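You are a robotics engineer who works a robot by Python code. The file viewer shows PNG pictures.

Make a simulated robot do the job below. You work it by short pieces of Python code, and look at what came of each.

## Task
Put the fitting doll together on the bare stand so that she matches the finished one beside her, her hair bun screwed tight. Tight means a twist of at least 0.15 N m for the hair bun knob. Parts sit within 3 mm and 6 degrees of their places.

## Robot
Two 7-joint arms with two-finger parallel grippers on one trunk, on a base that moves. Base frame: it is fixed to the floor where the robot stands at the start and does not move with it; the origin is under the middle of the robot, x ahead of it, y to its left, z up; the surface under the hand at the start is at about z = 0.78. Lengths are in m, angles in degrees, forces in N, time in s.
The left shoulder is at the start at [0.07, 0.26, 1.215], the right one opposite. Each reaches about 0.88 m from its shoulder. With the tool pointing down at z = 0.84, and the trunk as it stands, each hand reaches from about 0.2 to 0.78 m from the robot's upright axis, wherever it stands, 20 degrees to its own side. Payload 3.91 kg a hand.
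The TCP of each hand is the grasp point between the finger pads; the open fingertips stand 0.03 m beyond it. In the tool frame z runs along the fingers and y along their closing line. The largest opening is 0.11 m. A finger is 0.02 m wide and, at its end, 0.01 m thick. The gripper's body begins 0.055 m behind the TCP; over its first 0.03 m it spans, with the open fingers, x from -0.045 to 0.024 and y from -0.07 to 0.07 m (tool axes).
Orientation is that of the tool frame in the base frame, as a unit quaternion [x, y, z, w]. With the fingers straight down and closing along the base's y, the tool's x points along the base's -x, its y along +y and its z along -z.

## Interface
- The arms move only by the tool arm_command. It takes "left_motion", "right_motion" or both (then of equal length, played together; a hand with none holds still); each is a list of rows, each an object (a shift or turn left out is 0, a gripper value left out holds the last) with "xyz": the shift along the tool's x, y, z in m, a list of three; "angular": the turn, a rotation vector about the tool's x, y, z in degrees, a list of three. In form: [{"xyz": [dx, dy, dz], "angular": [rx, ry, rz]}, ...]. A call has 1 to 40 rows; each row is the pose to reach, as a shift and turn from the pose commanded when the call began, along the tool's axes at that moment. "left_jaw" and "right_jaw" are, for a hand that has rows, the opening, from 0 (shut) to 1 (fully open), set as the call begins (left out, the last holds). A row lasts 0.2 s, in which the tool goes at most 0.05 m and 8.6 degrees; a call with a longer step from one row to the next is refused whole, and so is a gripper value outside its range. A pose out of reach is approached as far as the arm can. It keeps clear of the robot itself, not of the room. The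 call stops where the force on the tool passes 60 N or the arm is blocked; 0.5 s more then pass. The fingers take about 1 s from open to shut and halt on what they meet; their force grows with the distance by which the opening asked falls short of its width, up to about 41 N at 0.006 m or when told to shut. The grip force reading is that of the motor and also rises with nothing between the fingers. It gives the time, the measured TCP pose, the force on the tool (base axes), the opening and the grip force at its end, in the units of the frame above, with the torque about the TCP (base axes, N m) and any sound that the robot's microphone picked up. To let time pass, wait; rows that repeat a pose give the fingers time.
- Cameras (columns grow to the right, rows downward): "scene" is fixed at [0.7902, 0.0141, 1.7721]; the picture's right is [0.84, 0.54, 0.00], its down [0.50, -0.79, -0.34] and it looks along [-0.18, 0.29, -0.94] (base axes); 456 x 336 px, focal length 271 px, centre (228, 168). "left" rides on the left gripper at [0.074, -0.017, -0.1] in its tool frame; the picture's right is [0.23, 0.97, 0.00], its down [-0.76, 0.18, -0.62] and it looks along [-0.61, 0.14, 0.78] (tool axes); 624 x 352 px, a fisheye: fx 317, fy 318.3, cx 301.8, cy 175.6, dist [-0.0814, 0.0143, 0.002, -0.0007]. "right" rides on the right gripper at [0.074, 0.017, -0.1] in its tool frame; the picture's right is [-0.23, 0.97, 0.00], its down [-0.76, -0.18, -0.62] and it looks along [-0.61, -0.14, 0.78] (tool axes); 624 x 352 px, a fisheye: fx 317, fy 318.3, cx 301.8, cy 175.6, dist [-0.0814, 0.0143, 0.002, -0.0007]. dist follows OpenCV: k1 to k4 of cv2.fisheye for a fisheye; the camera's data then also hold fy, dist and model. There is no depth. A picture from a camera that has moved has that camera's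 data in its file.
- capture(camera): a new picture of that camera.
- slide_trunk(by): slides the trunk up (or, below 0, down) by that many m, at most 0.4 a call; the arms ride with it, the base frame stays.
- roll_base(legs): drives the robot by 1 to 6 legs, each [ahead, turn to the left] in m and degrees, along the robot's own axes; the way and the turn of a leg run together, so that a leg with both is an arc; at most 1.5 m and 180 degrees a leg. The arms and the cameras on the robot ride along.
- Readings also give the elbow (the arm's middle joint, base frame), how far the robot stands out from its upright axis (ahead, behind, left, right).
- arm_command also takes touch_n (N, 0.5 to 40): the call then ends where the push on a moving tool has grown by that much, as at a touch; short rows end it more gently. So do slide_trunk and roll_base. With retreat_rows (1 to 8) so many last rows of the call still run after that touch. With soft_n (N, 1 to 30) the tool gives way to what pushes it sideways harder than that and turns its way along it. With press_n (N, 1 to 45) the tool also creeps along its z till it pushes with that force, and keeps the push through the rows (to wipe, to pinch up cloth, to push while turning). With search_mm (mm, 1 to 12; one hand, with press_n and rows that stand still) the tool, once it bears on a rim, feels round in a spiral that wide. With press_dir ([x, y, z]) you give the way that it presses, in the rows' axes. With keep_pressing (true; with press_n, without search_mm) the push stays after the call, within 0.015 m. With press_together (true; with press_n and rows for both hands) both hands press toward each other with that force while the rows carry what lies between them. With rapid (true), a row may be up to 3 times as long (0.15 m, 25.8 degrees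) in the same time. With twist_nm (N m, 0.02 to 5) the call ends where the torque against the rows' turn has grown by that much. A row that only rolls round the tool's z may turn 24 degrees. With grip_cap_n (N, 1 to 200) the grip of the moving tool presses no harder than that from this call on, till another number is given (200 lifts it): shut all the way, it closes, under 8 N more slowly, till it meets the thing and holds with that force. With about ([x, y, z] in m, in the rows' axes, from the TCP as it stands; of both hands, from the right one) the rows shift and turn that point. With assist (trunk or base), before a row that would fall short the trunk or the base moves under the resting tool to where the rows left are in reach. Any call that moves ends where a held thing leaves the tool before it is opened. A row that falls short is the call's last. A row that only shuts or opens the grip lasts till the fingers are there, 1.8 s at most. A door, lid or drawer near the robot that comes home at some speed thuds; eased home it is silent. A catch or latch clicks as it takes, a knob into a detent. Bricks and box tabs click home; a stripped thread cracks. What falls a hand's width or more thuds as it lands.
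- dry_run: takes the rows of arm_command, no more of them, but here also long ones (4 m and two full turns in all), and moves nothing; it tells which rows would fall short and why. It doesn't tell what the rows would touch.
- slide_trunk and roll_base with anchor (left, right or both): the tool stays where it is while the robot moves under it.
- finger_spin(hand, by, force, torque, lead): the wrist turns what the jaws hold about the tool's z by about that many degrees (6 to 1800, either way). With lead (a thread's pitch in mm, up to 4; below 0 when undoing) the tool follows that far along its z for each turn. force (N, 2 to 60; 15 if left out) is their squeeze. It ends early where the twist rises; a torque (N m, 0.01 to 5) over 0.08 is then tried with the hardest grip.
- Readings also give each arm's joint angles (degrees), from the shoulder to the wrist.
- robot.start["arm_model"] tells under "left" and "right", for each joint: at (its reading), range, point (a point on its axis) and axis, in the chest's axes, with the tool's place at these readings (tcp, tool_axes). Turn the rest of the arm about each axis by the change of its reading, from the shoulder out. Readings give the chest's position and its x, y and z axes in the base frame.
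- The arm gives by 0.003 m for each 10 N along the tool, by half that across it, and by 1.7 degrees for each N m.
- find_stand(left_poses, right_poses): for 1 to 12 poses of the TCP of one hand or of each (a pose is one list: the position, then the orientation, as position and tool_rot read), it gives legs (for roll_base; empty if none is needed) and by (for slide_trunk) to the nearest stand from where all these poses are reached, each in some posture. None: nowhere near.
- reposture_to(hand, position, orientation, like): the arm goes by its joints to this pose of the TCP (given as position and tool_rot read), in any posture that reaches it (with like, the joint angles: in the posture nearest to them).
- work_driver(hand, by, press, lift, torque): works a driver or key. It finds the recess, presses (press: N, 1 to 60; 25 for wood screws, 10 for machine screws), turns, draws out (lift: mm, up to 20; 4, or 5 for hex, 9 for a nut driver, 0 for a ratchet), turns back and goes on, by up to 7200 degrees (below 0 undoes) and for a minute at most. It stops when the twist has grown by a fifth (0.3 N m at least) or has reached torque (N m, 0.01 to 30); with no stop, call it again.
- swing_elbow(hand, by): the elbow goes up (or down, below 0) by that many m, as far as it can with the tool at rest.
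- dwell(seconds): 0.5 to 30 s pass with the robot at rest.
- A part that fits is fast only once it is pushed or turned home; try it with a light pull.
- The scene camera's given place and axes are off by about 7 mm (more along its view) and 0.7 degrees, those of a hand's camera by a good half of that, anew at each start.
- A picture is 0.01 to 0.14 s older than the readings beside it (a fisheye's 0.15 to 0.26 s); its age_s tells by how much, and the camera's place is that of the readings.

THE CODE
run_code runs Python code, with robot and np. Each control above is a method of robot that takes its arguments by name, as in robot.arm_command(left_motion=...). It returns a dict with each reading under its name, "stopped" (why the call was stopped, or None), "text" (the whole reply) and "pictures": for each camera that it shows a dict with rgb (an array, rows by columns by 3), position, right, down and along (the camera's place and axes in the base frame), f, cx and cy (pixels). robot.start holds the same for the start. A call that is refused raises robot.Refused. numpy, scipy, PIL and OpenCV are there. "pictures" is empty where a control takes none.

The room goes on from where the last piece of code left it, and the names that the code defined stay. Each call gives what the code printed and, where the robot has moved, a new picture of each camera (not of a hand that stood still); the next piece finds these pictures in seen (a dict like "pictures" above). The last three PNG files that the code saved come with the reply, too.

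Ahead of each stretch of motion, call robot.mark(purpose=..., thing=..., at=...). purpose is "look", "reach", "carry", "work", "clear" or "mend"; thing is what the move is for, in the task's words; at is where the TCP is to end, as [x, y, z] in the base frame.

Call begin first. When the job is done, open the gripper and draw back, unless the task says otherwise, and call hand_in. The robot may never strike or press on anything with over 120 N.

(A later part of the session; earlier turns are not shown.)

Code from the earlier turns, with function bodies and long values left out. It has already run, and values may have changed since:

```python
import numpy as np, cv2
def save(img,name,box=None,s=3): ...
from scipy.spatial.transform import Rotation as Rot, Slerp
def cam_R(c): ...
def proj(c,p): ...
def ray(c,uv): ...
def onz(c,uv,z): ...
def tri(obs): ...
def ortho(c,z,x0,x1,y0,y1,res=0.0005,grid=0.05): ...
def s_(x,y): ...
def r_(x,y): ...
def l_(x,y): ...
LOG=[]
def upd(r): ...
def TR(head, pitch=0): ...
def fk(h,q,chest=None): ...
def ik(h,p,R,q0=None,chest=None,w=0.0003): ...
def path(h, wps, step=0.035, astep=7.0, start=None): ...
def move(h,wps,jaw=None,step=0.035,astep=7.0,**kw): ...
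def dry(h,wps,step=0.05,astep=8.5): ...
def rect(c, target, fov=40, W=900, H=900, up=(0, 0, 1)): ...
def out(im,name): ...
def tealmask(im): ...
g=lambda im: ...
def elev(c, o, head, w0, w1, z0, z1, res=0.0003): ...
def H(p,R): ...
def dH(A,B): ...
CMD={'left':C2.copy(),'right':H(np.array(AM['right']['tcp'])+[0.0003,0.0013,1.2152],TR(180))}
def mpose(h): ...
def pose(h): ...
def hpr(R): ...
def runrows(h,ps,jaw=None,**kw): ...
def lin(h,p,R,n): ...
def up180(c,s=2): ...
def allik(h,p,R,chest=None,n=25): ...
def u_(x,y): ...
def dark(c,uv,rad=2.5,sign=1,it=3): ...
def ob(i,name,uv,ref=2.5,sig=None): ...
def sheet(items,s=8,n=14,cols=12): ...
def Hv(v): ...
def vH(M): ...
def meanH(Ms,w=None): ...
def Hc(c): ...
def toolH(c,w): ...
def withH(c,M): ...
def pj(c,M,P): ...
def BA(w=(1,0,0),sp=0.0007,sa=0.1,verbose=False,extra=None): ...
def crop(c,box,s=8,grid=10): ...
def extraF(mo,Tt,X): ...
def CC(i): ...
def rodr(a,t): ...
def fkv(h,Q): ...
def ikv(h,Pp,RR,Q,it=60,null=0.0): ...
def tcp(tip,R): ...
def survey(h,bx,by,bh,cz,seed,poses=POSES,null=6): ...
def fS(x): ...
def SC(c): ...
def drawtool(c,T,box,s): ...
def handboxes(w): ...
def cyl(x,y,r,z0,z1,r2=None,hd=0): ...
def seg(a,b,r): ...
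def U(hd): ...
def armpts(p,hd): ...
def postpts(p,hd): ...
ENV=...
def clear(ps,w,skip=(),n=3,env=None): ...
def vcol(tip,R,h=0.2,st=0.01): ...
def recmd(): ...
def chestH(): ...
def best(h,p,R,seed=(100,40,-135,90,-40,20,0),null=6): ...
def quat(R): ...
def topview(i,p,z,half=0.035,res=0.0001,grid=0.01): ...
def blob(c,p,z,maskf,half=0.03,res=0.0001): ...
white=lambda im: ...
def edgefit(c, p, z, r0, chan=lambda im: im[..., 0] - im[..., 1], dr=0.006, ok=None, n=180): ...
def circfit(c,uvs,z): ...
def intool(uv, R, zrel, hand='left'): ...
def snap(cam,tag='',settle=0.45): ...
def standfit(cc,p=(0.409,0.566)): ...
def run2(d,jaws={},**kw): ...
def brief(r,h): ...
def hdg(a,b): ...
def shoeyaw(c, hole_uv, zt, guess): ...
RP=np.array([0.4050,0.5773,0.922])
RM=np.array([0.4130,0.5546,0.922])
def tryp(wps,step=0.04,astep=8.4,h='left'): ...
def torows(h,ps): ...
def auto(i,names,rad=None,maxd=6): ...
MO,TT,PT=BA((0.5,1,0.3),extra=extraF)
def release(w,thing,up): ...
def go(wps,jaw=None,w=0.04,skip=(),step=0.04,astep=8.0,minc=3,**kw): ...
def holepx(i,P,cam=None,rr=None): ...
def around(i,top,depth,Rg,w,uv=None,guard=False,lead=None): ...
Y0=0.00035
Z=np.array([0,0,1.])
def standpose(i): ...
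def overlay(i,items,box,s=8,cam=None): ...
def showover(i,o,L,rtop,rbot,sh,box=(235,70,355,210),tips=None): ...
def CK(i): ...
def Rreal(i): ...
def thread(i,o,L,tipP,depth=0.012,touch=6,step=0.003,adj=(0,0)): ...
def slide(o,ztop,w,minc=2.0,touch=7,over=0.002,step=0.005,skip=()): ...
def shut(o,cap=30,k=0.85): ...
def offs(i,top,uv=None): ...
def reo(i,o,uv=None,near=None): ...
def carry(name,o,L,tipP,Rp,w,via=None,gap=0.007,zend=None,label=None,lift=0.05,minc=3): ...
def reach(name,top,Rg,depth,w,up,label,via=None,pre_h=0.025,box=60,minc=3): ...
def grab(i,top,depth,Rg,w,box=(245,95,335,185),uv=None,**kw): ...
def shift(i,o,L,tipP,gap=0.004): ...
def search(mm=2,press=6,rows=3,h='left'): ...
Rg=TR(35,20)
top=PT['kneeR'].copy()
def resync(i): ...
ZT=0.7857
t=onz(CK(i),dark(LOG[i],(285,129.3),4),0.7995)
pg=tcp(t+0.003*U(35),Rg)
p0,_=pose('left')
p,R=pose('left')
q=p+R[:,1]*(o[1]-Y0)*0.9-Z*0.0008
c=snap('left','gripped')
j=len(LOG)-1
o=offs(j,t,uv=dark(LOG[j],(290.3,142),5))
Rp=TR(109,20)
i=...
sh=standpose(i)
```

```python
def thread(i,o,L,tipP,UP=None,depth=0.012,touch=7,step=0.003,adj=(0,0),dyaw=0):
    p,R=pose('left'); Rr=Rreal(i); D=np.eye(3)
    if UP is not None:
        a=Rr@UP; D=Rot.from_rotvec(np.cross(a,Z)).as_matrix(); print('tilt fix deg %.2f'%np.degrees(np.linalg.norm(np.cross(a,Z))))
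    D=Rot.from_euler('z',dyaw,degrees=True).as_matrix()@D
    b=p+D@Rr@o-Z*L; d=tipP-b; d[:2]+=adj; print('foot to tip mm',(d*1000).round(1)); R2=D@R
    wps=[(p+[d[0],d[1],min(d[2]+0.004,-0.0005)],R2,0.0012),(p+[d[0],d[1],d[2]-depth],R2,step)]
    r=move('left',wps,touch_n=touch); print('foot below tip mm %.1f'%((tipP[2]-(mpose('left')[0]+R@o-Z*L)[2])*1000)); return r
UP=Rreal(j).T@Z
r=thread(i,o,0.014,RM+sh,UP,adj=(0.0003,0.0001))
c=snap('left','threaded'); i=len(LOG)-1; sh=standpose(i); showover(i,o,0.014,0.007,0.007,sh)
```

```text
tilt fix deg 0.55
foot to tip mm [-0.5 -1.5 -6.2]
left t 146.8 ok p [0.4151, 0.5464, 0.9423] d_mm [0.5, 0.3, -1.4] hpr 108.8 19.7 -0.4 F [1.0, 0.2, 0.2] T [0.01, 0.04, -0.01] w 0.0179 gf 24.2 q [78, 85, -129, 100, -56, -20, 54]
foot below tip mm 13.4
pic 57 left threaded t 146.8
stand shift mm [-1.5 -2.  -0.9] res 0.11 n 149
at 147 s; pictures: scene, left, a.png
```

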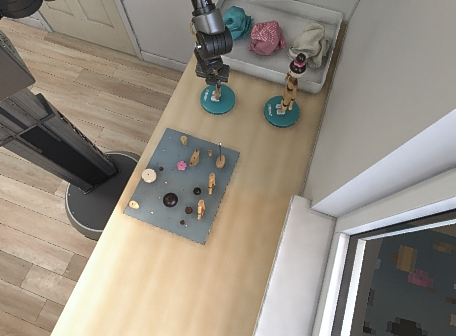

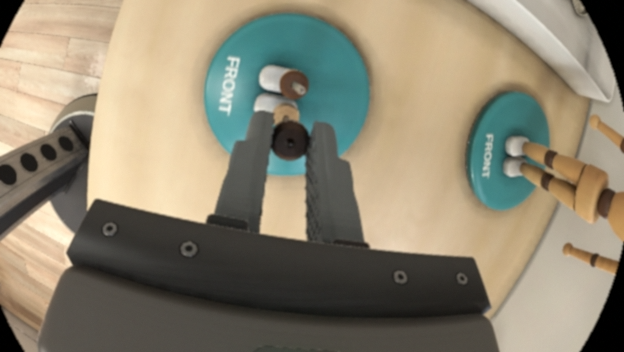

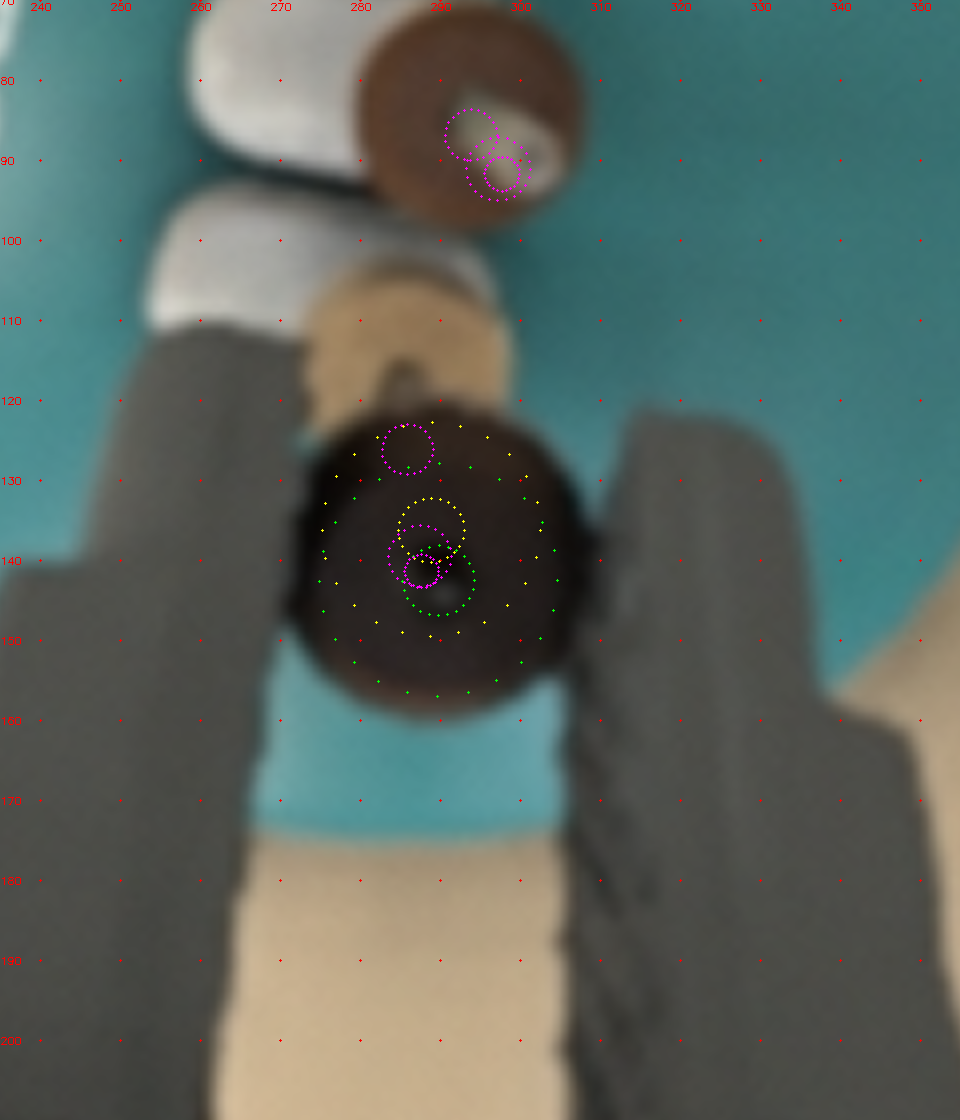

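```python
r=slide(o,0.862,0.019,over=0.003,step=0.005,touch=6)
print('knee top at',(mpose('left')[0]+Rp@o)[2])
assert mpose('left')[0][2]<0.89
p0,R0=release(0.034,'second knee',0.085)
c=snap('left','released'); out(crop(c,(200,30,420,260),4),'b.png')
ENV['leg']=np.vstack([ENV['leg'],cyl(*RM[:2],.0097,.851,.862)])
Rg=TR(109,16); top=PT['thighL'].copy()
i=reach('thighL',top,Rg,0.014,0.034,0.085,'first thigh')
```

```text
goes to 0.8799 short of seat mm -3.0
left t 150.1 STOP p [0.4154, 0.5471, 0.8843] d_mm [0.8, 1.0, -0.0] hpr 108.8 19.8 -0.4 F [0.4, 0.5, 0.9] T [-0.02, -0.03, -0.01] w 0.0179 gf 24.9 q [66, 78, -128, 91, -45, -18, 54]
   > stopped in row 13 (left hand): the force on the tool changed by as much as was asked; the commanded pose now lies on the row's line, as far along as the tool got
knee top at 0.8633978614907954
left t 150.7 ok p [0.4143, 0.5479, 0.884] d_mm [-0.3, 1.8, -0.3] hpr 108.8 19.8 -0.4 F [-0.9, 0.2, -0.9] T [0.0, 0.01, -0.03] w 0.0341 gf 0.1 q [66, 78, -128, 92, -44, -18, 54]
pic 58 left released t 150.7
15 every row is in reach
[('rodM', 'finger', 13.6), ('rodP', 'finger', 18.0), ('thighL', 'finger', 22.0)]
left t 154.0 ok p [0.4163, 0.3121, 0.8811] d_mm [0.6, 1.4, -2.1] hpr 108.7 16.1 0.1 F [-0.2, -0.2, -0.1] T [-0.02, 0.0, 0.01] w 0.0341 gf 0.1 q [63, 55, -116, 109, -65, -29, 93]
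pic 59 left pre thighL t 154.0
[288.6 121.5]
at 154 s; pictures: scene, left, b.png, a.png
```

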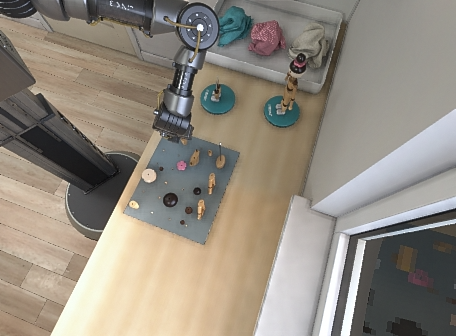

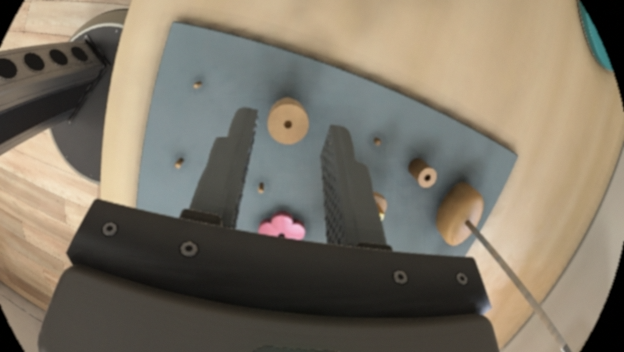

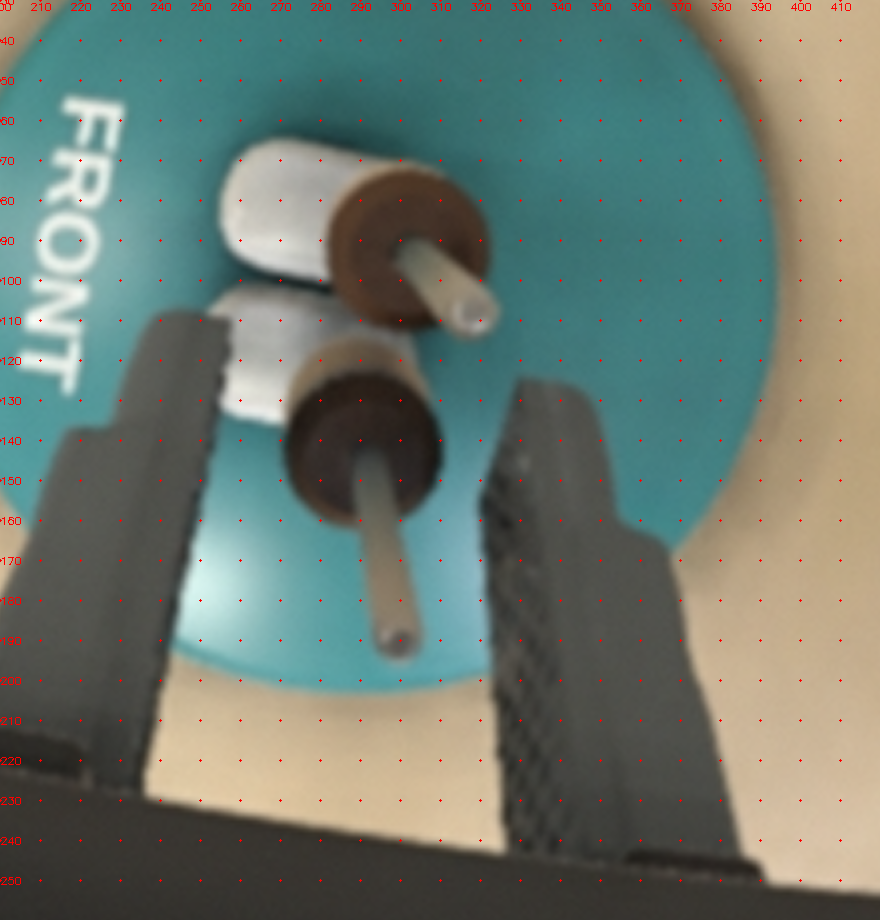

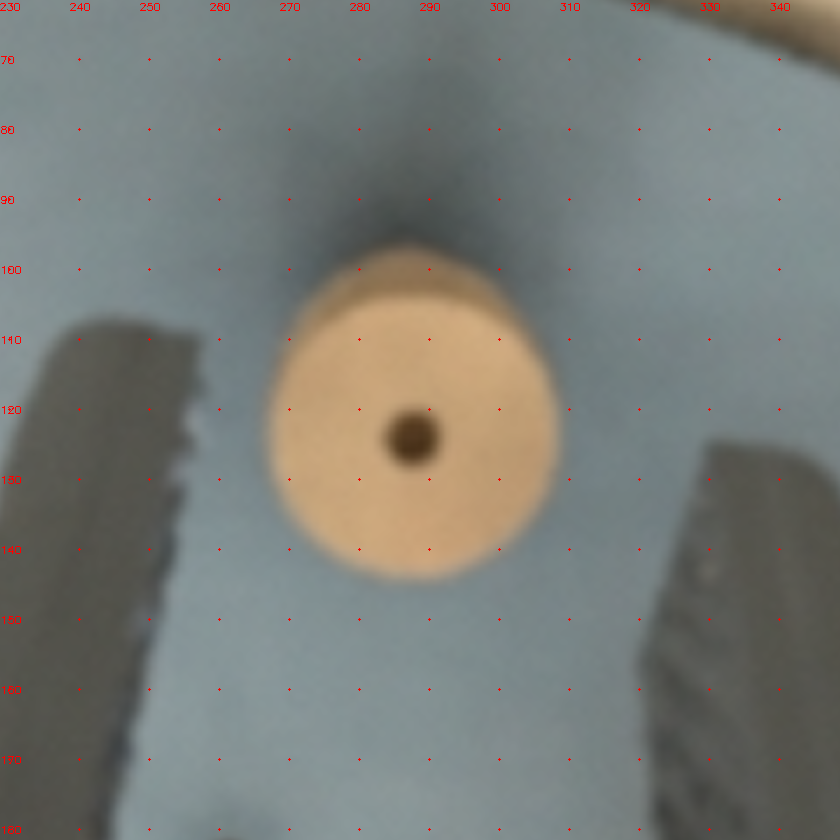

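```python
def around(i,top,depth,Rg,w,uv=None,guard=False,lead=None):
    uv=holepx(i,top) if uv is None else uv; t=onz(CK(i),uv,top[2]); print('top seen',np.round(uv,1),t.round(4))
    a=np.arcsin(Rg[2,0]); u=np.r_[Rg[:2,0],0]; u/=np.linalg.norm(u)
    lead=depth*0.6*np.tan(a) if lead is None else lead
    pg=tcp(t-[0,0,depth]+u*lead,Rg)-Y0*Rg[:,1]; p0,_=pose('left')
    wps=[((p0+pg)/2*[0,0,1]+pg*[1,1,0],Rg,0.012),(pg+Z*0.004,Rg,0.01),(pg+Z*0.001,Rg),(pg,Rg)]
    r=move('left',wps,jaw=w/0.11,**({'touch_n':3} if guard else {}))
    c=snap('left','around'); return t
def showover(i,o,L,rtop,rbot,sh,box=(235,50,355,200),extra=()):
    p,R=pose('left'); t=p+Rreal(i)@o
    its=[(t,rtop,(0,255,0)),(t,0.0021,(0,255,0)),(t-Z*L,rbot,(255,255,0)),(t-Z*L,0.0021,(255,255,0))]
    for q in (RP,RM): its+=[(q+sh,0.001,(255,0,255)),(q+sh-Z*0.004,0.0018,(255,0,255)),(q+sh-Z*0.035,0.0018,(255,0,255))]+[(np.r_[q[:2],z]+sh,r_,(0,255,255)) for z,r_ in extra]
    out(overlay(i,its,box,7),'a.png')
o=grab(i,top,0.014,Rg,0.034); j=len(LOG)-1; UP=Rreal(j).T@Z
Rp=TR(109,16)
i=carry('thighL',o,0.044,RP,Rp,0.023,via=[(np.array([0.41,0.44,0.985]),Rp)],zend=0.906,label='first thigh',gap=0.005)
sh=standpose(i); showover(i,o,0.044,0.0115,0.0085,sh,extra=[(0.8555,0.0094)])
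```

```text
top seen [287.6 124.2] [0.4133 0.3169 0.8294]
left t 155.5 ok p [0.4137, 0.3132, 0.8445] d_mm [-1.2, 2.0, 0.3] hpr 108.7 16.1 0.1 F [-0.7, 0.6, 0.1] T [0.05, 0.02, -0.01] w 0.0341 gf 0.0 q [58, 53, -116, 102, -59, -30, 89]
pic 60 left around t 155.5
px [292.9 148.1] in tool mm [ 1.1  1.6 15.8]
left t 156.9 ok p [0.4157, 0.3133, 0.844] d_mm [-0.2, 1.7, -0.2] hpr 108.7 16.1 -0.1 F [-0.1, 0.2, 0.6] T [0.02, 0.0, 0.0] w 0.0218 gf 24.2 q [58, 53, -116, 102, -59, -29, 88]
pic 61 left gripped t 156.9
14 every row is in reach
[('rodP', 'finger', 33.1), ('rodM', 'finger', 36.1), ('chest', 'finger', 48.5)]
left t 160.0 ok p [0.4062, 0.5729, 0.9864] d_mm [-0.1, 0.9, 0.6] hpr 108.6 16.2 0.1 F [-0.1, -0.5, -0.6] T [0.0, 0.03, 0.03] w 0.0218 gf 23.9 q [72, 96, -112, 103, -62, -18, 45]
pic 62 left over thighL t 160.0
stand shift mm [ 0.3 -1.6 -2.2] res 0.13 n 123
at 160 s; pictures: scene, left, b.png, a.png
```

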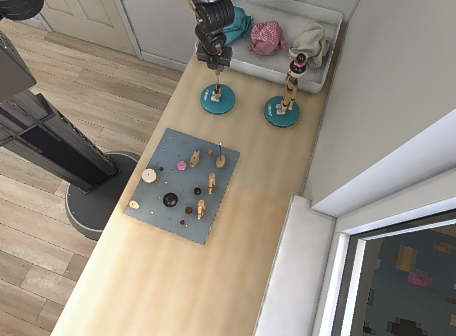

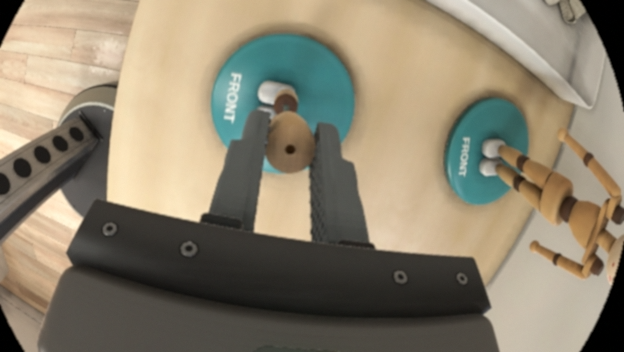

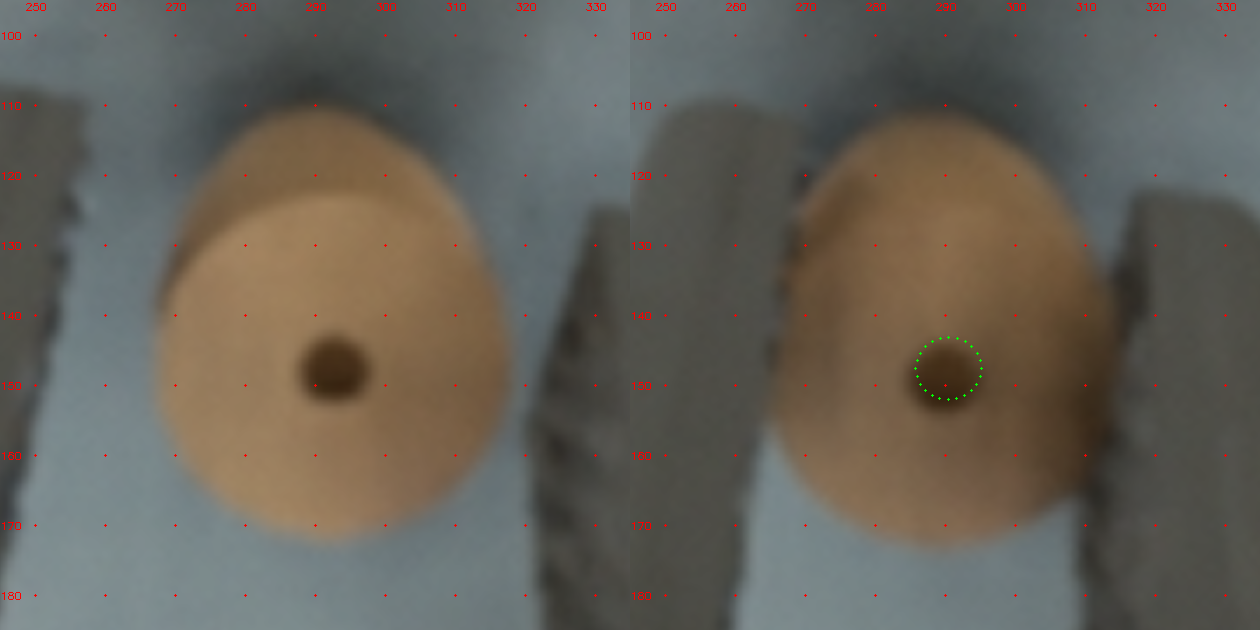

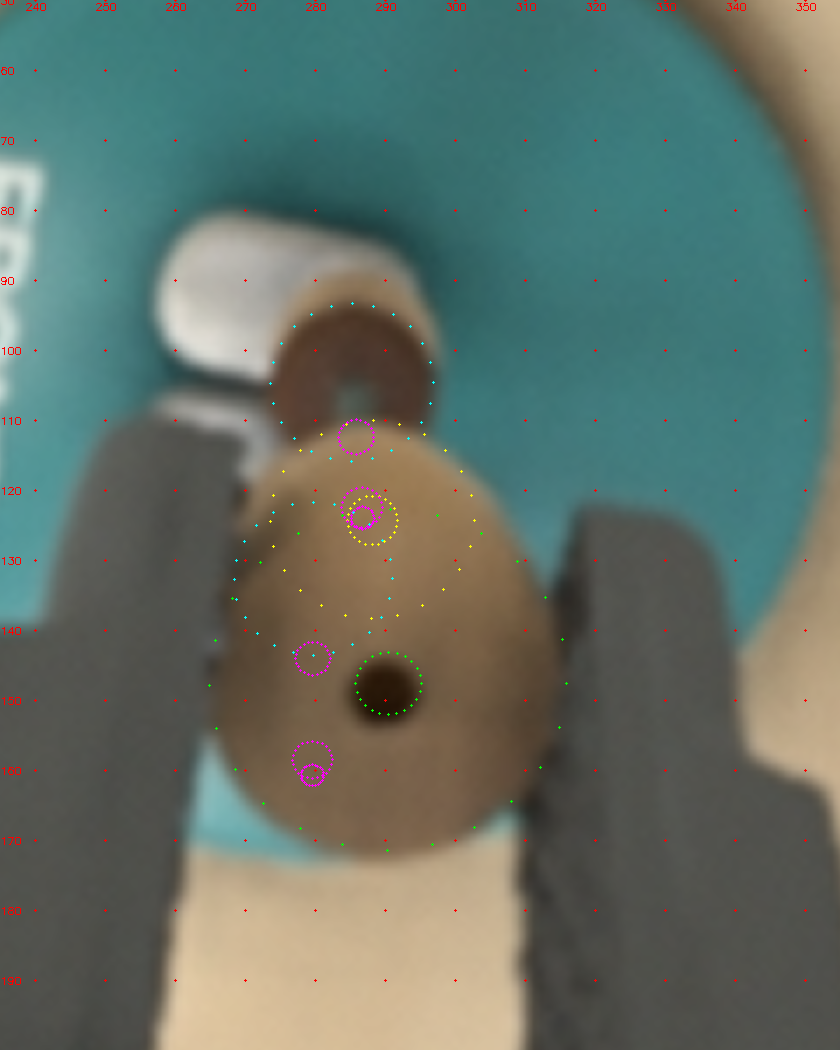

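```python
o=reo(i,o,near=(289.8,149.1))
r=thread(i,o,0.044,RP+sh,UP,adj=(0.0002,0))
if not r['stopped']:
    r=slide(o,0.906,0.023,over=0.004,touch=6); print('top at',(mpose('left')[0]+Rp@o)[2])
c=snap('left','thigh down'); out(crop(c,(200,30,420,260),4),'b.png')
```

```text
px [289.8 149.2] in tool mm [ 0.4  0.3 15.5]
tilt fix deg 0.14
foot to tip mm [ 0.4 -0.9 -7.2]
left t 162.2 ok p [0.4072, 0.5721, 0.9662] d_mm [0.5, 0.9, -0.4] hpr 108.7 16.1 0.0 F [-0.7, -0.5, 0.5] T [0.01, 0.03, 0.0] w 0.0218 gf 24.5 q [70, 94, -114, 101, -58, -18, 45]
foot below tip mm 12.4
goes to 0.9168 short of seat mm -4.0
left t 165.1 STOP p [0.4057, 0.5724, 0.9217] d_mm [-1.0, 1.2, -0.0] hpr 108.7 16.1 0.0 F [0.9, 0.1, 2.4] T [-0.03, 0.03, -0.03] w 0.0218 gf 24.4 q [64, 88, -119, 95, -47, -16, 46]
   > stopped in row 11 (left hand): the force on the tool changed by as much as was asked; the commanded pose now lies on the row's line, as far along as the tool got
top at 0.906858435136908
pic 63 left thigh down t 165.1
at 165 s; pictures: scene, left, b.png
```

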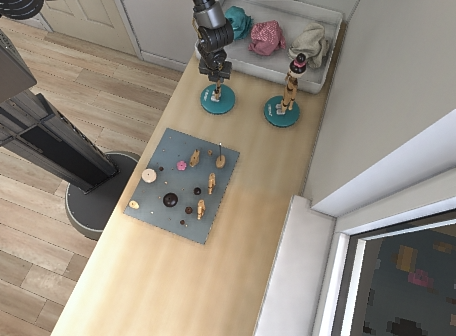

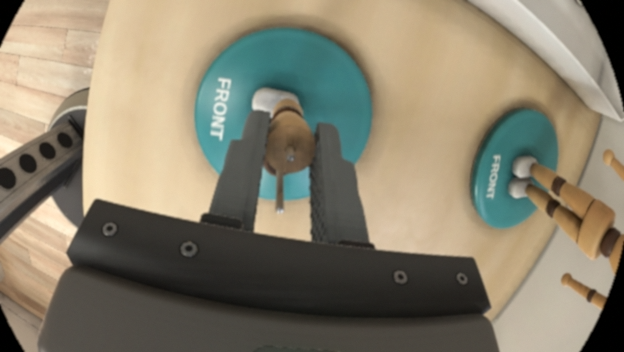

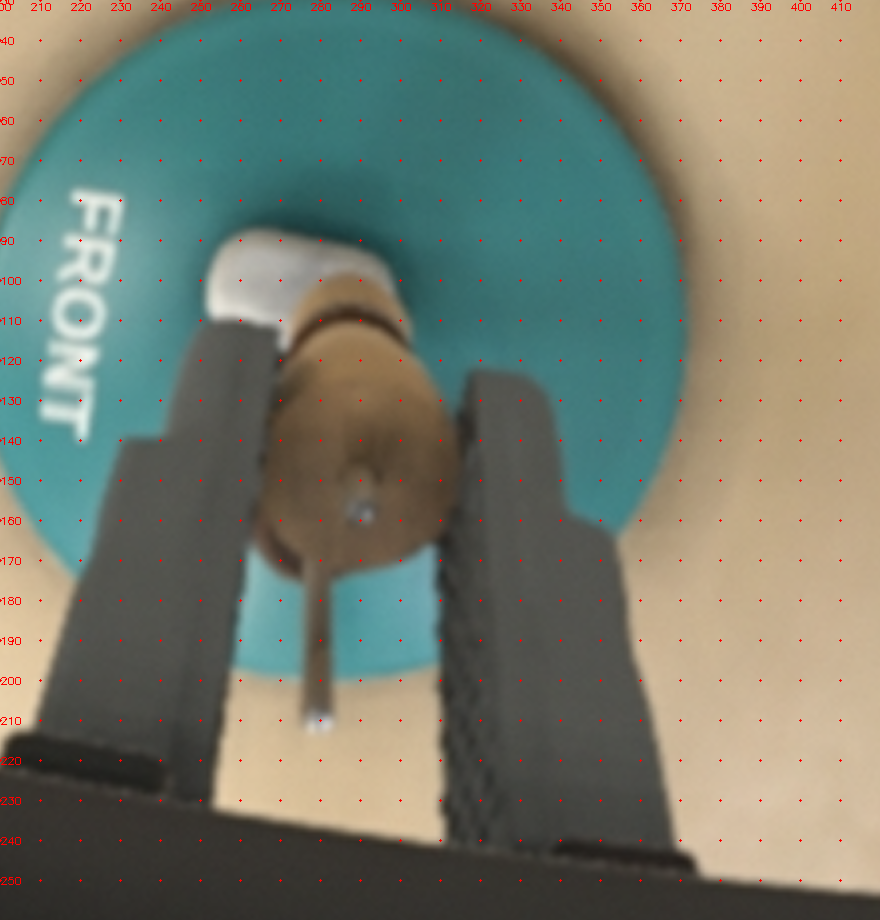

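```python
p0,R0=release(0.034,'first thigh',0.05)
ENV['leg']=np.vstack([ENV['leg'],cyl(*RP[:2],.0117,.862,.907)])
MO,TT,PT=BA((0.5,1,0.3),extra=extraF); print(PT['thighR'])
Rg=TR(90,16); top=PT['thighR'].copy(); top[2]=0.8295
i=reach('thighR',top,Rg,0.014,0.034,0.05,'second thigh',via=[(np.array([0.41,0.49,0.985]),TR(106,16))])
```

```text
left t 165.7 ok p [0.406, 0.5724, 0.9212] d_mm [-0.7, 1.2, -0.5] hpr 108.7 16.1 0.0 F [-0.2, 0.3, 0.1] T [-0.02, -0.02, 0.03] w 0.0338 gf 0.2 q [64, 88, -119, 95, -47, -17, 46]
w (0.5, 1, 0.3) sp 0.0007 cost 87.8 n 161 mountL [  79.6  -12.4 -102.8] [-0.27 -0.08  0.2 ] sd [0.2 0.5 1. ]
[0.41047812 0.01124159 0.82950437]
22 every row is in reach
[('leg', 'finger', 14.6), ('rodP', 'finger', 14.6), ('rodM', 'finger', 20.3)]
left t 170.5 ok p [0.4083, 0.0039, 0.8822] d_mm [-2.2, 0.9, -1.1] hpr 89.8 16.3 0.1 F [-0.5, 1.5, -0.4] T [0.01, 0.01, 0.01] w 0.0338 gf 0.1 q [72, 4, -124, 92, -71, -13, 111]
pic 64 left pre thighR t 170.5
[288.6 121.7]
at 170 s; pictures: scene, left, a.png
```

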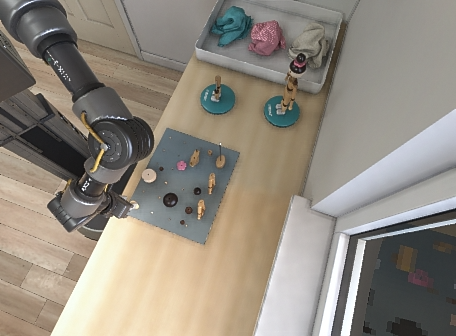

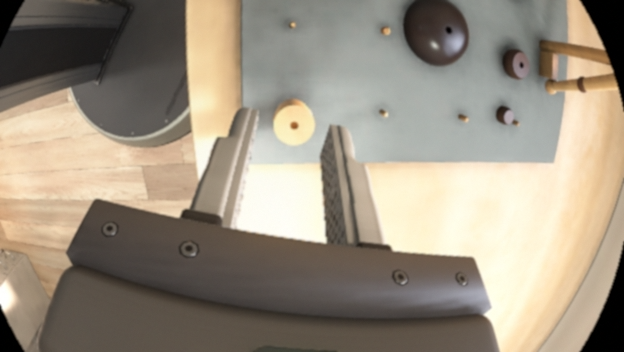

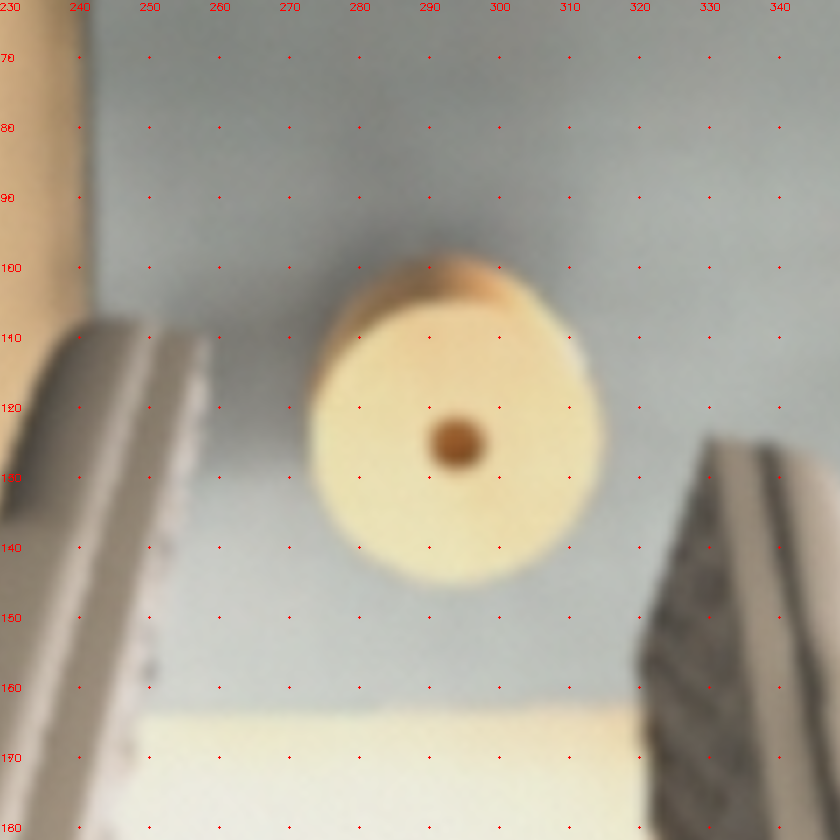

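```python
o=grab(i,top,0.014,Rg,0.034,uv=dark(LOG[i],(294,125.2),4.5)); j=len(LOG)-1; UP=Rreal(j).T@Z
i=carry('thighR',o,0.044,RM,Rp,0.023,via=[(np.array([0.412,0.10,0.955]),TR(94,16)),(np.array([0.414,0.42,0.995]),TR(107,16))],zend=0.907,label='second thigh',gap=0.005,lift=0.06)
sh=standpose(i); showover(i,o,0.044,0.0115,0.0085,sh,extra=[(0.8555,0.0094),(0.907,0.0021)])
```

```text
top seen [293.9 125.3] [0.4139 0.0098 0.8295]
left t 171.9 ok p [0.4116, 0.0057, 0.8426] d_mm [-1.9, 1.8, -1.7] hpr 89.8 16.3 0.1 F [0.5, -0.2, 0.0] T [0.01, -0.01, -0.02] w 0.0338 gf 0.2 q [68, 3, -126, 84, -68, -14, 106]
pic 65 left around t 171.9
px [287.9 147.7] in tool mm [ 0.9 -0.7 15.7]
left t 173.7 ok p [0.4101, 0.0057, 0.8423] d_mm [-2.5, 1.8, -2.0] hpr 89.7 16.2 0.2 F [1.3, -0.7, 0.3] T [-0.02, -0.01, 0.05] w 0.0221 gf 24.8 q [68, 3, -126, 84, -68, -15, 106]
pic 66 left gripped t 173.7
22 every row is in reach
[('rodM', 'finger', 33.0), ('rodP', 'finger', 39.3), ('leg', 'finger', 50.3)]
left t 178.6 ok p [0.413, 0.5496, 0.9861] d_mm [-1.3, 0.0, 0.2] hpr 108.8 16.2 0.1 F [0.9, -0.2, 0.6] T [-0.04, 0.04, 0.0] w 0.0221 gf 25.1 q [91, 95, -128, 105, -66, -20, 49]
pic 67 left over thighR t 178.6
stand shift mm [-0.2 -0.8 -0.7] res 0.09 n 129
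at 179 s; pictures: scene, left, b.png, a.png
```

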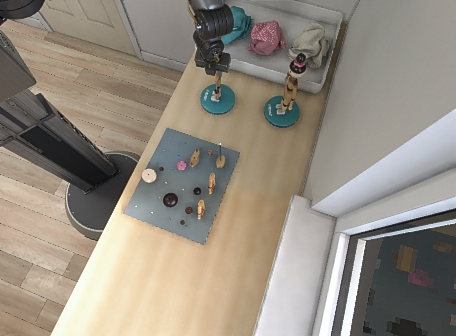

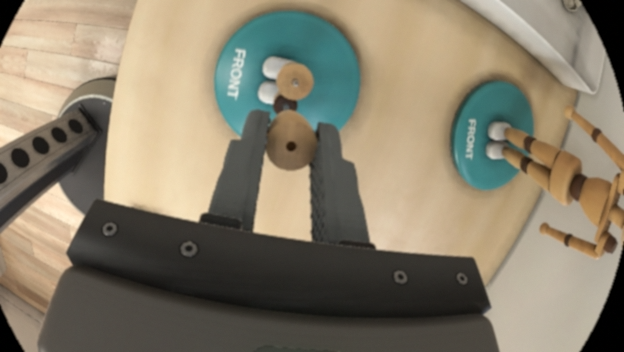

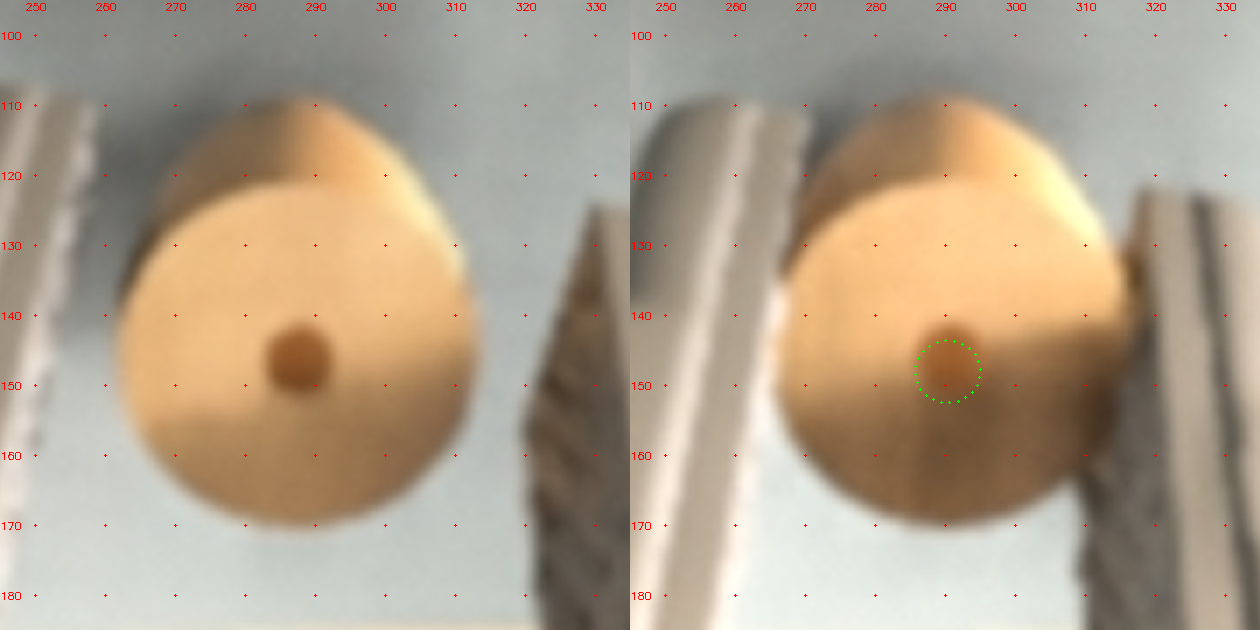

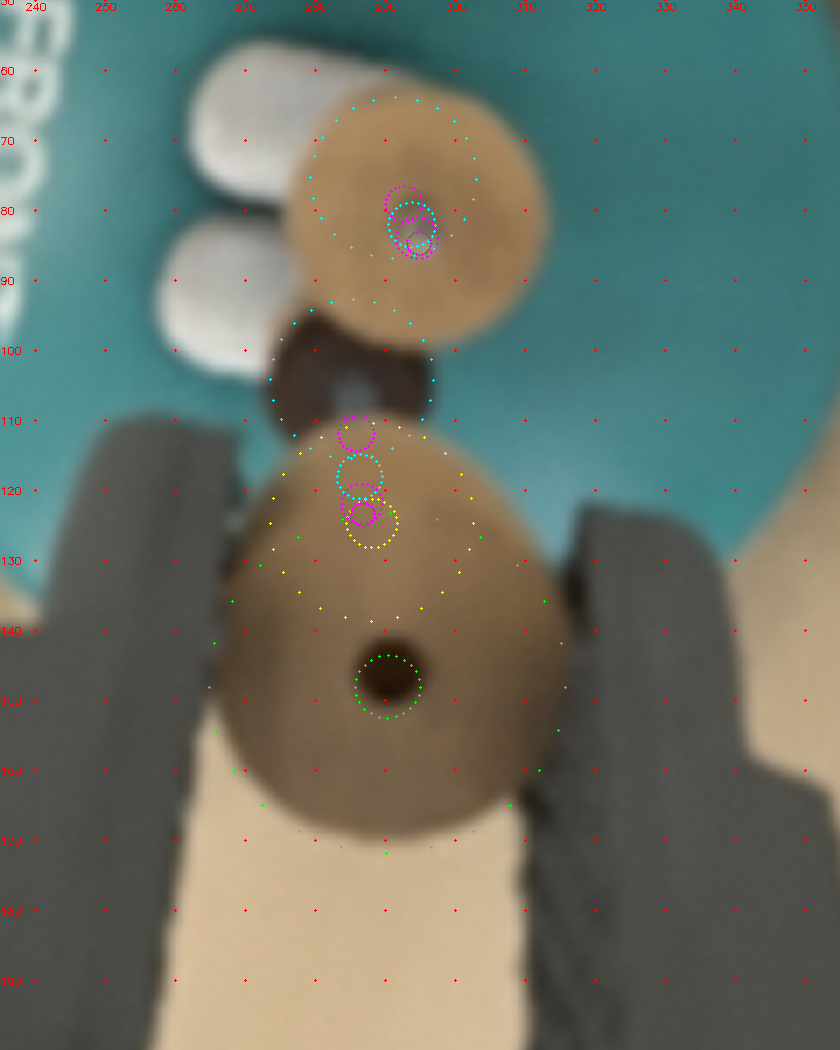

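```python
o=reo(i,o,near=(290.7,145.6))
r=thread(i,o,0.044,RM+sh,UP,adj=(0.0001,0.0002))
if not r['stopped']:
    r=slide(o,0.907,0.023,over=0.004,touch=6); print('top at',(mpose('left')[0]+Rp@o)[2])
c=snap('left','thigh down'); out(crop(c,(200,30,420,260),4),'b.png')
```

```text
px [290.8 146. ] in tool mm [ 1.9  0.4 16. ]
tilt fix deg 0.13
foot to tip mm [ 0.2 -1.6 -5.7]
left t 180.5 ok p [0.4148, 0.548, 0.9694] d_mm [0.4, 0.1, 1.3] hpr 108.7 15.7 0.2 F [-0.3, -1.4, 0.3] T [-0.09, -0.05, 0.0] w 0.0221 gf 24.9 q [89, 93, -130, 103, -61, -19, 49]
foot below tip mm 10.8
goes to 0.9179 short of seat mm -4.0
left t 183.6 STOP p [0.4142, 0.5469, 0.9207] d_mm [-0.2, -0.7, -0.0] hpr 108.9 15.8 0.2 F [0.5, -2.2, 0.5] T [-0.05, -0.01, 0.06] w 0.0221 gf 24.3 q [80, 86, -134, 98, -49, -18, 50]
   > stopped in row 11 (left hand): the force on the tool changed by as much as was asked; the commanded pose now lies on the row's line, as far along as the tool got
top at 0.9058381902621192
pic 68 left thigh down t 183.6
at 184 s; pictures: scene, left, b.png
```

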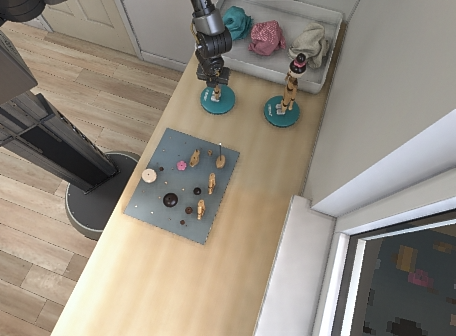

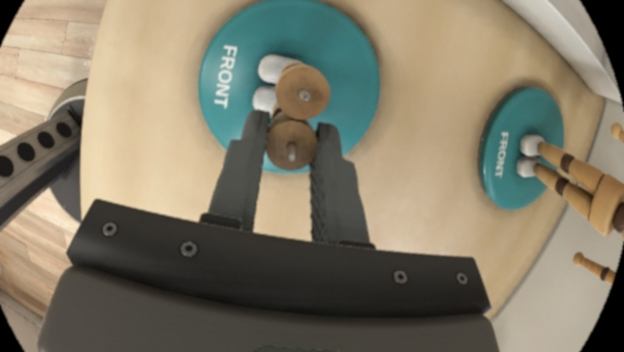

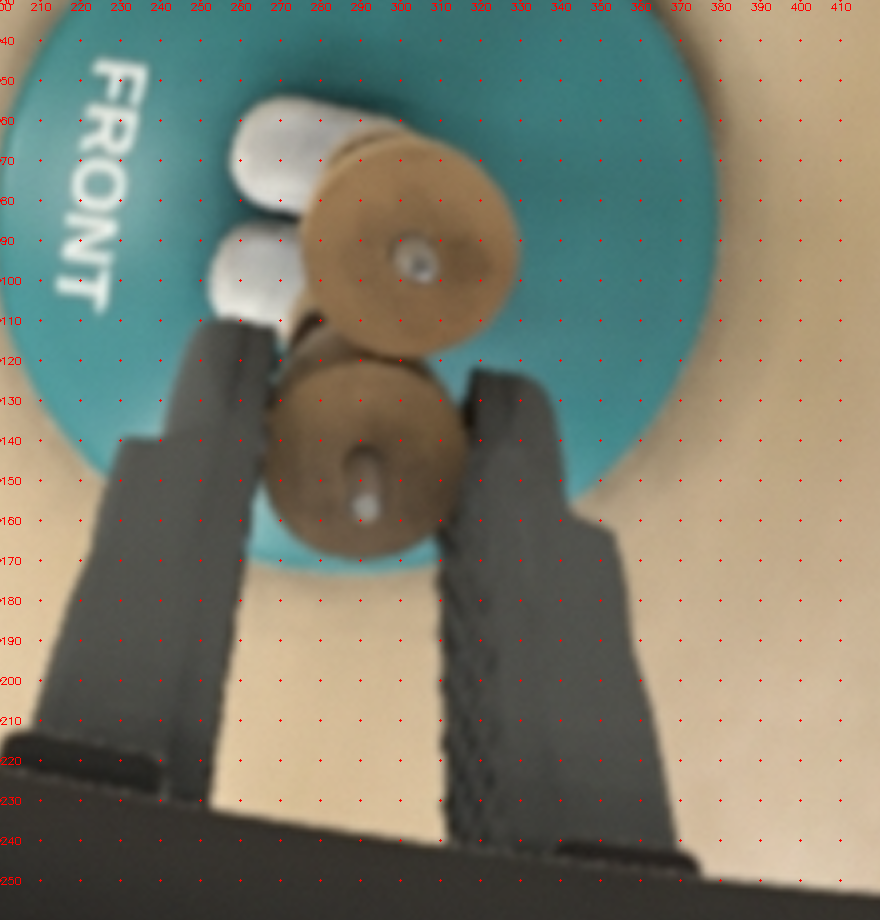

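```python
c=CK(len(LOG)-1)
for zt in(0.918,0.92,0.922): a,b=onz(c,(304.8,96),zt),onz(c,(291.3,156.5),zt); print(zt,np.linalg.norm(a-b).round(4),hdg(b,a))
a,b=onz(c,(302.7,93),0.906),onz(c,(290.7,145.5),0.906); print(np.linalg.norm(a-b),hdg(b,a))
p0,R0=release(0.05,'second thigh',0.05)
ENV['leg']=np.vstack([ENV['leg'],cyl(*RM[:2],.0117,.862,.907)])
hb=PT['hipbase']; print(hb,PT['hiptip'])
out(np.hstack([topview(13,hb,0.812,0.035,0.00014),topview(44,hb,0.812,0.035,0.00014),topview(45,hb,0.812,0.035,0.00014)]),'a.png')
wood=lambda im:(im[...,0]-im[...,2]>25)
for k in(13,14,45): 
    ce,ang,sz,im=blob(CC(k),hb,0.81,wood,0.04); print(k,ce,ang,sz)
ENV['hips']=np.vstack([cyl(hb[0],hb[1],.026,ZT,.8165,.018,103),cyl(hb[0],hb[1],.0025,.816,.975)])
for a in(45,50,55):
    R=TR(-77,a); pg=np.r_[hb[:2],0.805]-0.022*R[:,2]
    print(a,clear([(pg-R[:,2]*s,R) for s in np.arange(0,0.08,0.01)],0.05,env={'rod':cyl(hb[0],hb[1],.0025,.816,.975),**{k:v for k,v in ENV.items() if k!='hips'}}),best('left',pg,R),best('left',pg+[-0.171,0.243,0.14],TR(-71,a)))
```

```text
0.918 0.0258 108.9152025810822
0.92 0.0254 108.9152025810821
0.922 0.025 108.9152025810821
0.024345185502001015 108.54485016104525
left t 184.4 ok p [0.4145, 0.5482, 0.9205] d_mm [0.1, 0.6, -0.2] hpr 108.9 15.8 0.2 F [-0.1, 0.5, 0.0] T [0.02, -0.01, 0.01] w 0.0499 gf 0.1 q [80, 86, -134, 98, -49, -18, 50]
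[0.58005346 0.32269234 0.81632   ] [0.57996072 0.32121588 0.97328368]
13 [0.58011785 0.32213281] -78.02155678377639 (np.float64(0.05337002567702259), np.float64(0.034582141915706466))
14 [0.58010565 0.32036891] -73.22769407425125 (np.float64(0.05159815774535162), np.float64(0.03384180722640247))
45 [0.58037288 0.32420666] -78.03962307555393 (np.float64(0.05295020786802593), np.float64(0.03267306908256828))
45 [('rod', 'cam', 2.5), ('neck', 'finger', 8.6), ('chest', 'finger', 46.4)] (array([  37.6,   59.5, -101. ,   54.6,    5. ,   41.4, -129.9]), np.float64(0.0), array([0.381, 0.467, 1.218])) (array([ 113. ,  104.9, -163.6,   64.4,  -27.7,   58.2, -163. ]), np.float64(0.0), array([0.214, 0.589, 1.333]))
50 [('neck', 'finger', 7.7), ('rod', 'cam', 16.3), ('chest', 'finger', 46.5)] (array([  33.4,   57. ,  -98.5,   48. ,   12.4,   48.4, -126.1]), np.float64(0.0), array([0.373, 0.459, 1.199])) (array([ 123.3,  105.3, -174.1,   58.4,  -27.8,   65.8, -164.9]), np.float64(0.0), array([0.219, 0.584, 1.316]))
55 [('neck', 'finger', 7.3), ('rod', 'finger', 22.6), ('leg', 'wrist2', 39.6)] (array([  28.4,   53.5,  -92.1,   39.6,   16.5,   56.6, -124.4]), np.float64(0.0), array([0.363, 0.447, 1.175])) (array([ 132.4,  105.9, -185.7,   53.1,  -21.3,   73.8, -161.5]), np.float64(0.0), array([0.224, 0.58 , 1.301]))
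at 184 s; pictures: scene, left, a.png
```

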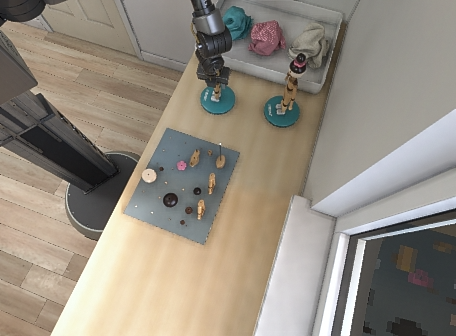

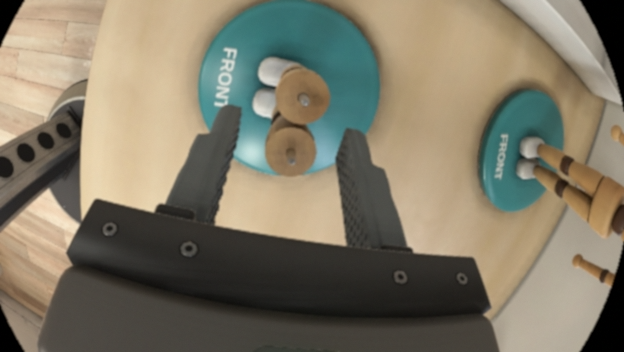

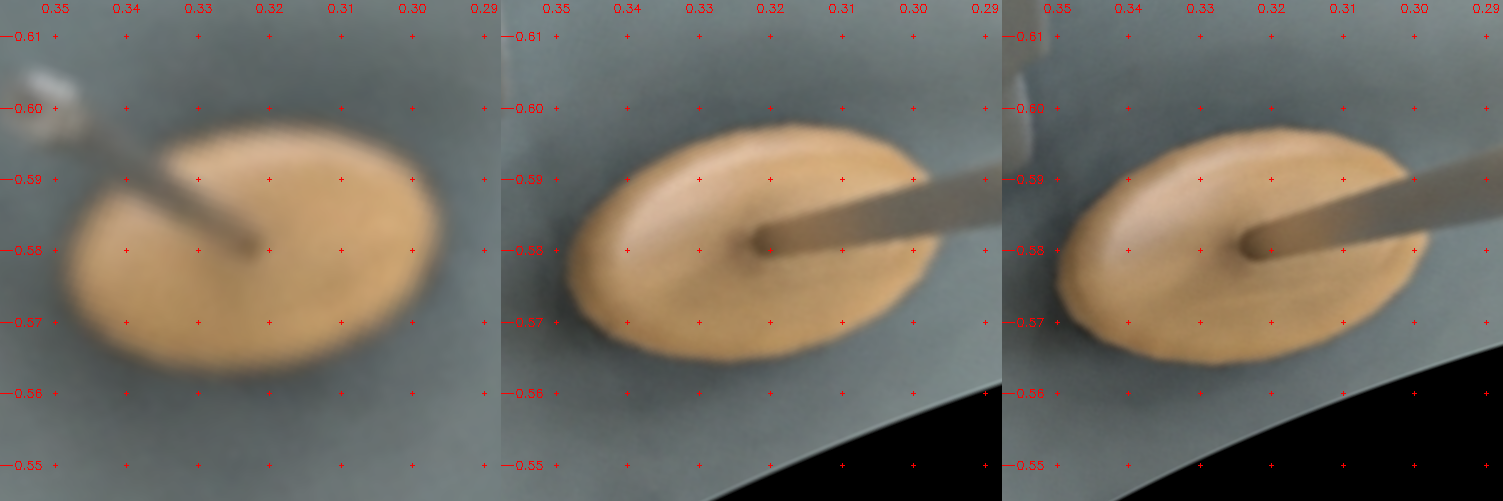

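```python
RC=(RP+RM)/2
a=48; Rg=TR(-78,a); Rp=TR(-71.1,a); pg=np.r_[hb[:2],0.805]-0.022*Rg[:,2]; pre=pg-0.045*Rg[:,2]
p0,R0=pose('left')
W1=[(p0+Z*0.012,R0,0.012),(p0+Z*0.05,R0,0.035),(np.array([0.47,0.52,1.0]),TR(50,20)),(np.array([0.53,0.47,0.97]),TR(-30,35)),(np.array([0.555,0.42,0.905]),TR(-72,46)),(pre+[-0.003,0.012,0.012],Rg),(pre+[0,0.003,0.003],Rg),(pre,Rg)]
pp=np.r_[RC[:2],0.906+0.019]-0.022*Rp[:,2]
W2=[(pg,Rg),(pg+Z*0.05,Rg),(np.array([0.50,0.47,0.97]),TR(-74,a)),(pp+Z*0.035,Rp),(pp,Rp)]
ps=path('left',W1+W2,0.12,20); print(len(ps),robot.dry_run(left_motion=torows('left',ps))['text'])
for seed in([100,40,-135,90,-40,20,-130],[40,80,-60,70,-60,20,-160],[20,80,-90,50,0,50,-140]):
    print(best('left',pp+Z*0.03,Rp,seed=seed),best('left',pp,Rp,seed=seed))
ps=path('left',W1,0.04,8); print(len(ps),clear(ps,0.05,('hips',)),clear(ps,0.05,env={'rod':cyl(hb[0],hb[1],.0025,.816,.975)}))
```

```text
24 every row is in reach
(array([ 112. ,  105. , -163.4,   63.4,  -25.7,   62.4, -162.2]), np.float64(0.0), array([0.213, 0.589, 1.334])) (array([ 131.8,  106.1, -181.1,   55.9,  -32.3,   63.5, -169.2]), np.float64(0.0), array([0.224, 0.58 , 1.302]))
(array([ -32.6,   82.3,  -58.4,   54.3,   57.7,   58.6, -102.4]), np.float64(0.0), array([0.255, 0.577, 1.322])) (array([ -29.9,   78.2,  -54.4,   51.5,   46.3,   62.5, -110.7]), np.float64(0.0), array([0.246, 0.574, 1.298]))
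(array([ -33.7,   82.4,  -57. ,   54.6,   57. ,   58.8, -103. ]), np.float64(0.0), array([0.255, 0.578, 1.323])) (array([ -30.3,   78.3,  -53.8,   51.7,   45.8,   62.5, -111.1]), np.float64(0.0), array([0.246, 0.574, 1.298]))
32 [('leg', 'finger', 12.4), ('neck', 'finger', 20.3), ('rodM', 'finger', 22.2)] [('rod', 'finger', 29.4)]
at 184 s; pictures: scene
```

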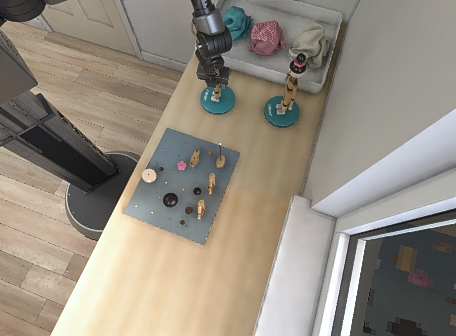

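```python
robot.mark(purpose='reach',thing='hips',at=pg.tolist())
r=go(W1+[(pre,Rg)],w=0.05,skip=('hips',))
c=snap('left','pre hips'); i=len(LOG)-1
cc=CK(i); its=[(hb,0.002,(0,255,0))]
im=overlay(i,its,(200,0,400,200),5)
def ell(c,ce,a,b,hd,im,box,s,col=(0,255,0)):
    t=np.radians(np.arange(0,360,8)); pts=proj(c,ce+np.outer(a*np.cos(t),U(hd))+np.outer(b*np.sin(t),U(hd+90)))
    for q in pts: cv2.circle(im,(int((q[0]-box[0])*s),int((q[1]-box[1])*s)),1,col,-1)
ell(cc,hb-Z*0.004,0.0255,0.016,-78,im,(200,0,400,200),5); ell(cc,np.r_[hb[:2],ZT+0.002],0.0255,0.016,-78,im,(200,0,400,200),5,(255,255,0)); out(im,'a.png')
```

```text
33 every row is in reach
[('leg', 'finger', 18.4), ('neck', 'finger', 20.3), ('rodM', 'finger', 22.2)]
left t 191.2 ok p [0.5696, 0.3712, 0.8497] d_mm [-0.1, -0.2, -0.1] hpr -78.2 47.8 -0.1 F [0.5, -0.4, -0.2] T [0.0, 0.01, -0.04] w 0.0499 gf 0.0 q [43, 62, -119, 54, 27, 46, -115]
pic 69 left pre hips t 191.2
at 191 s; pictures: scene, left, a.png
```

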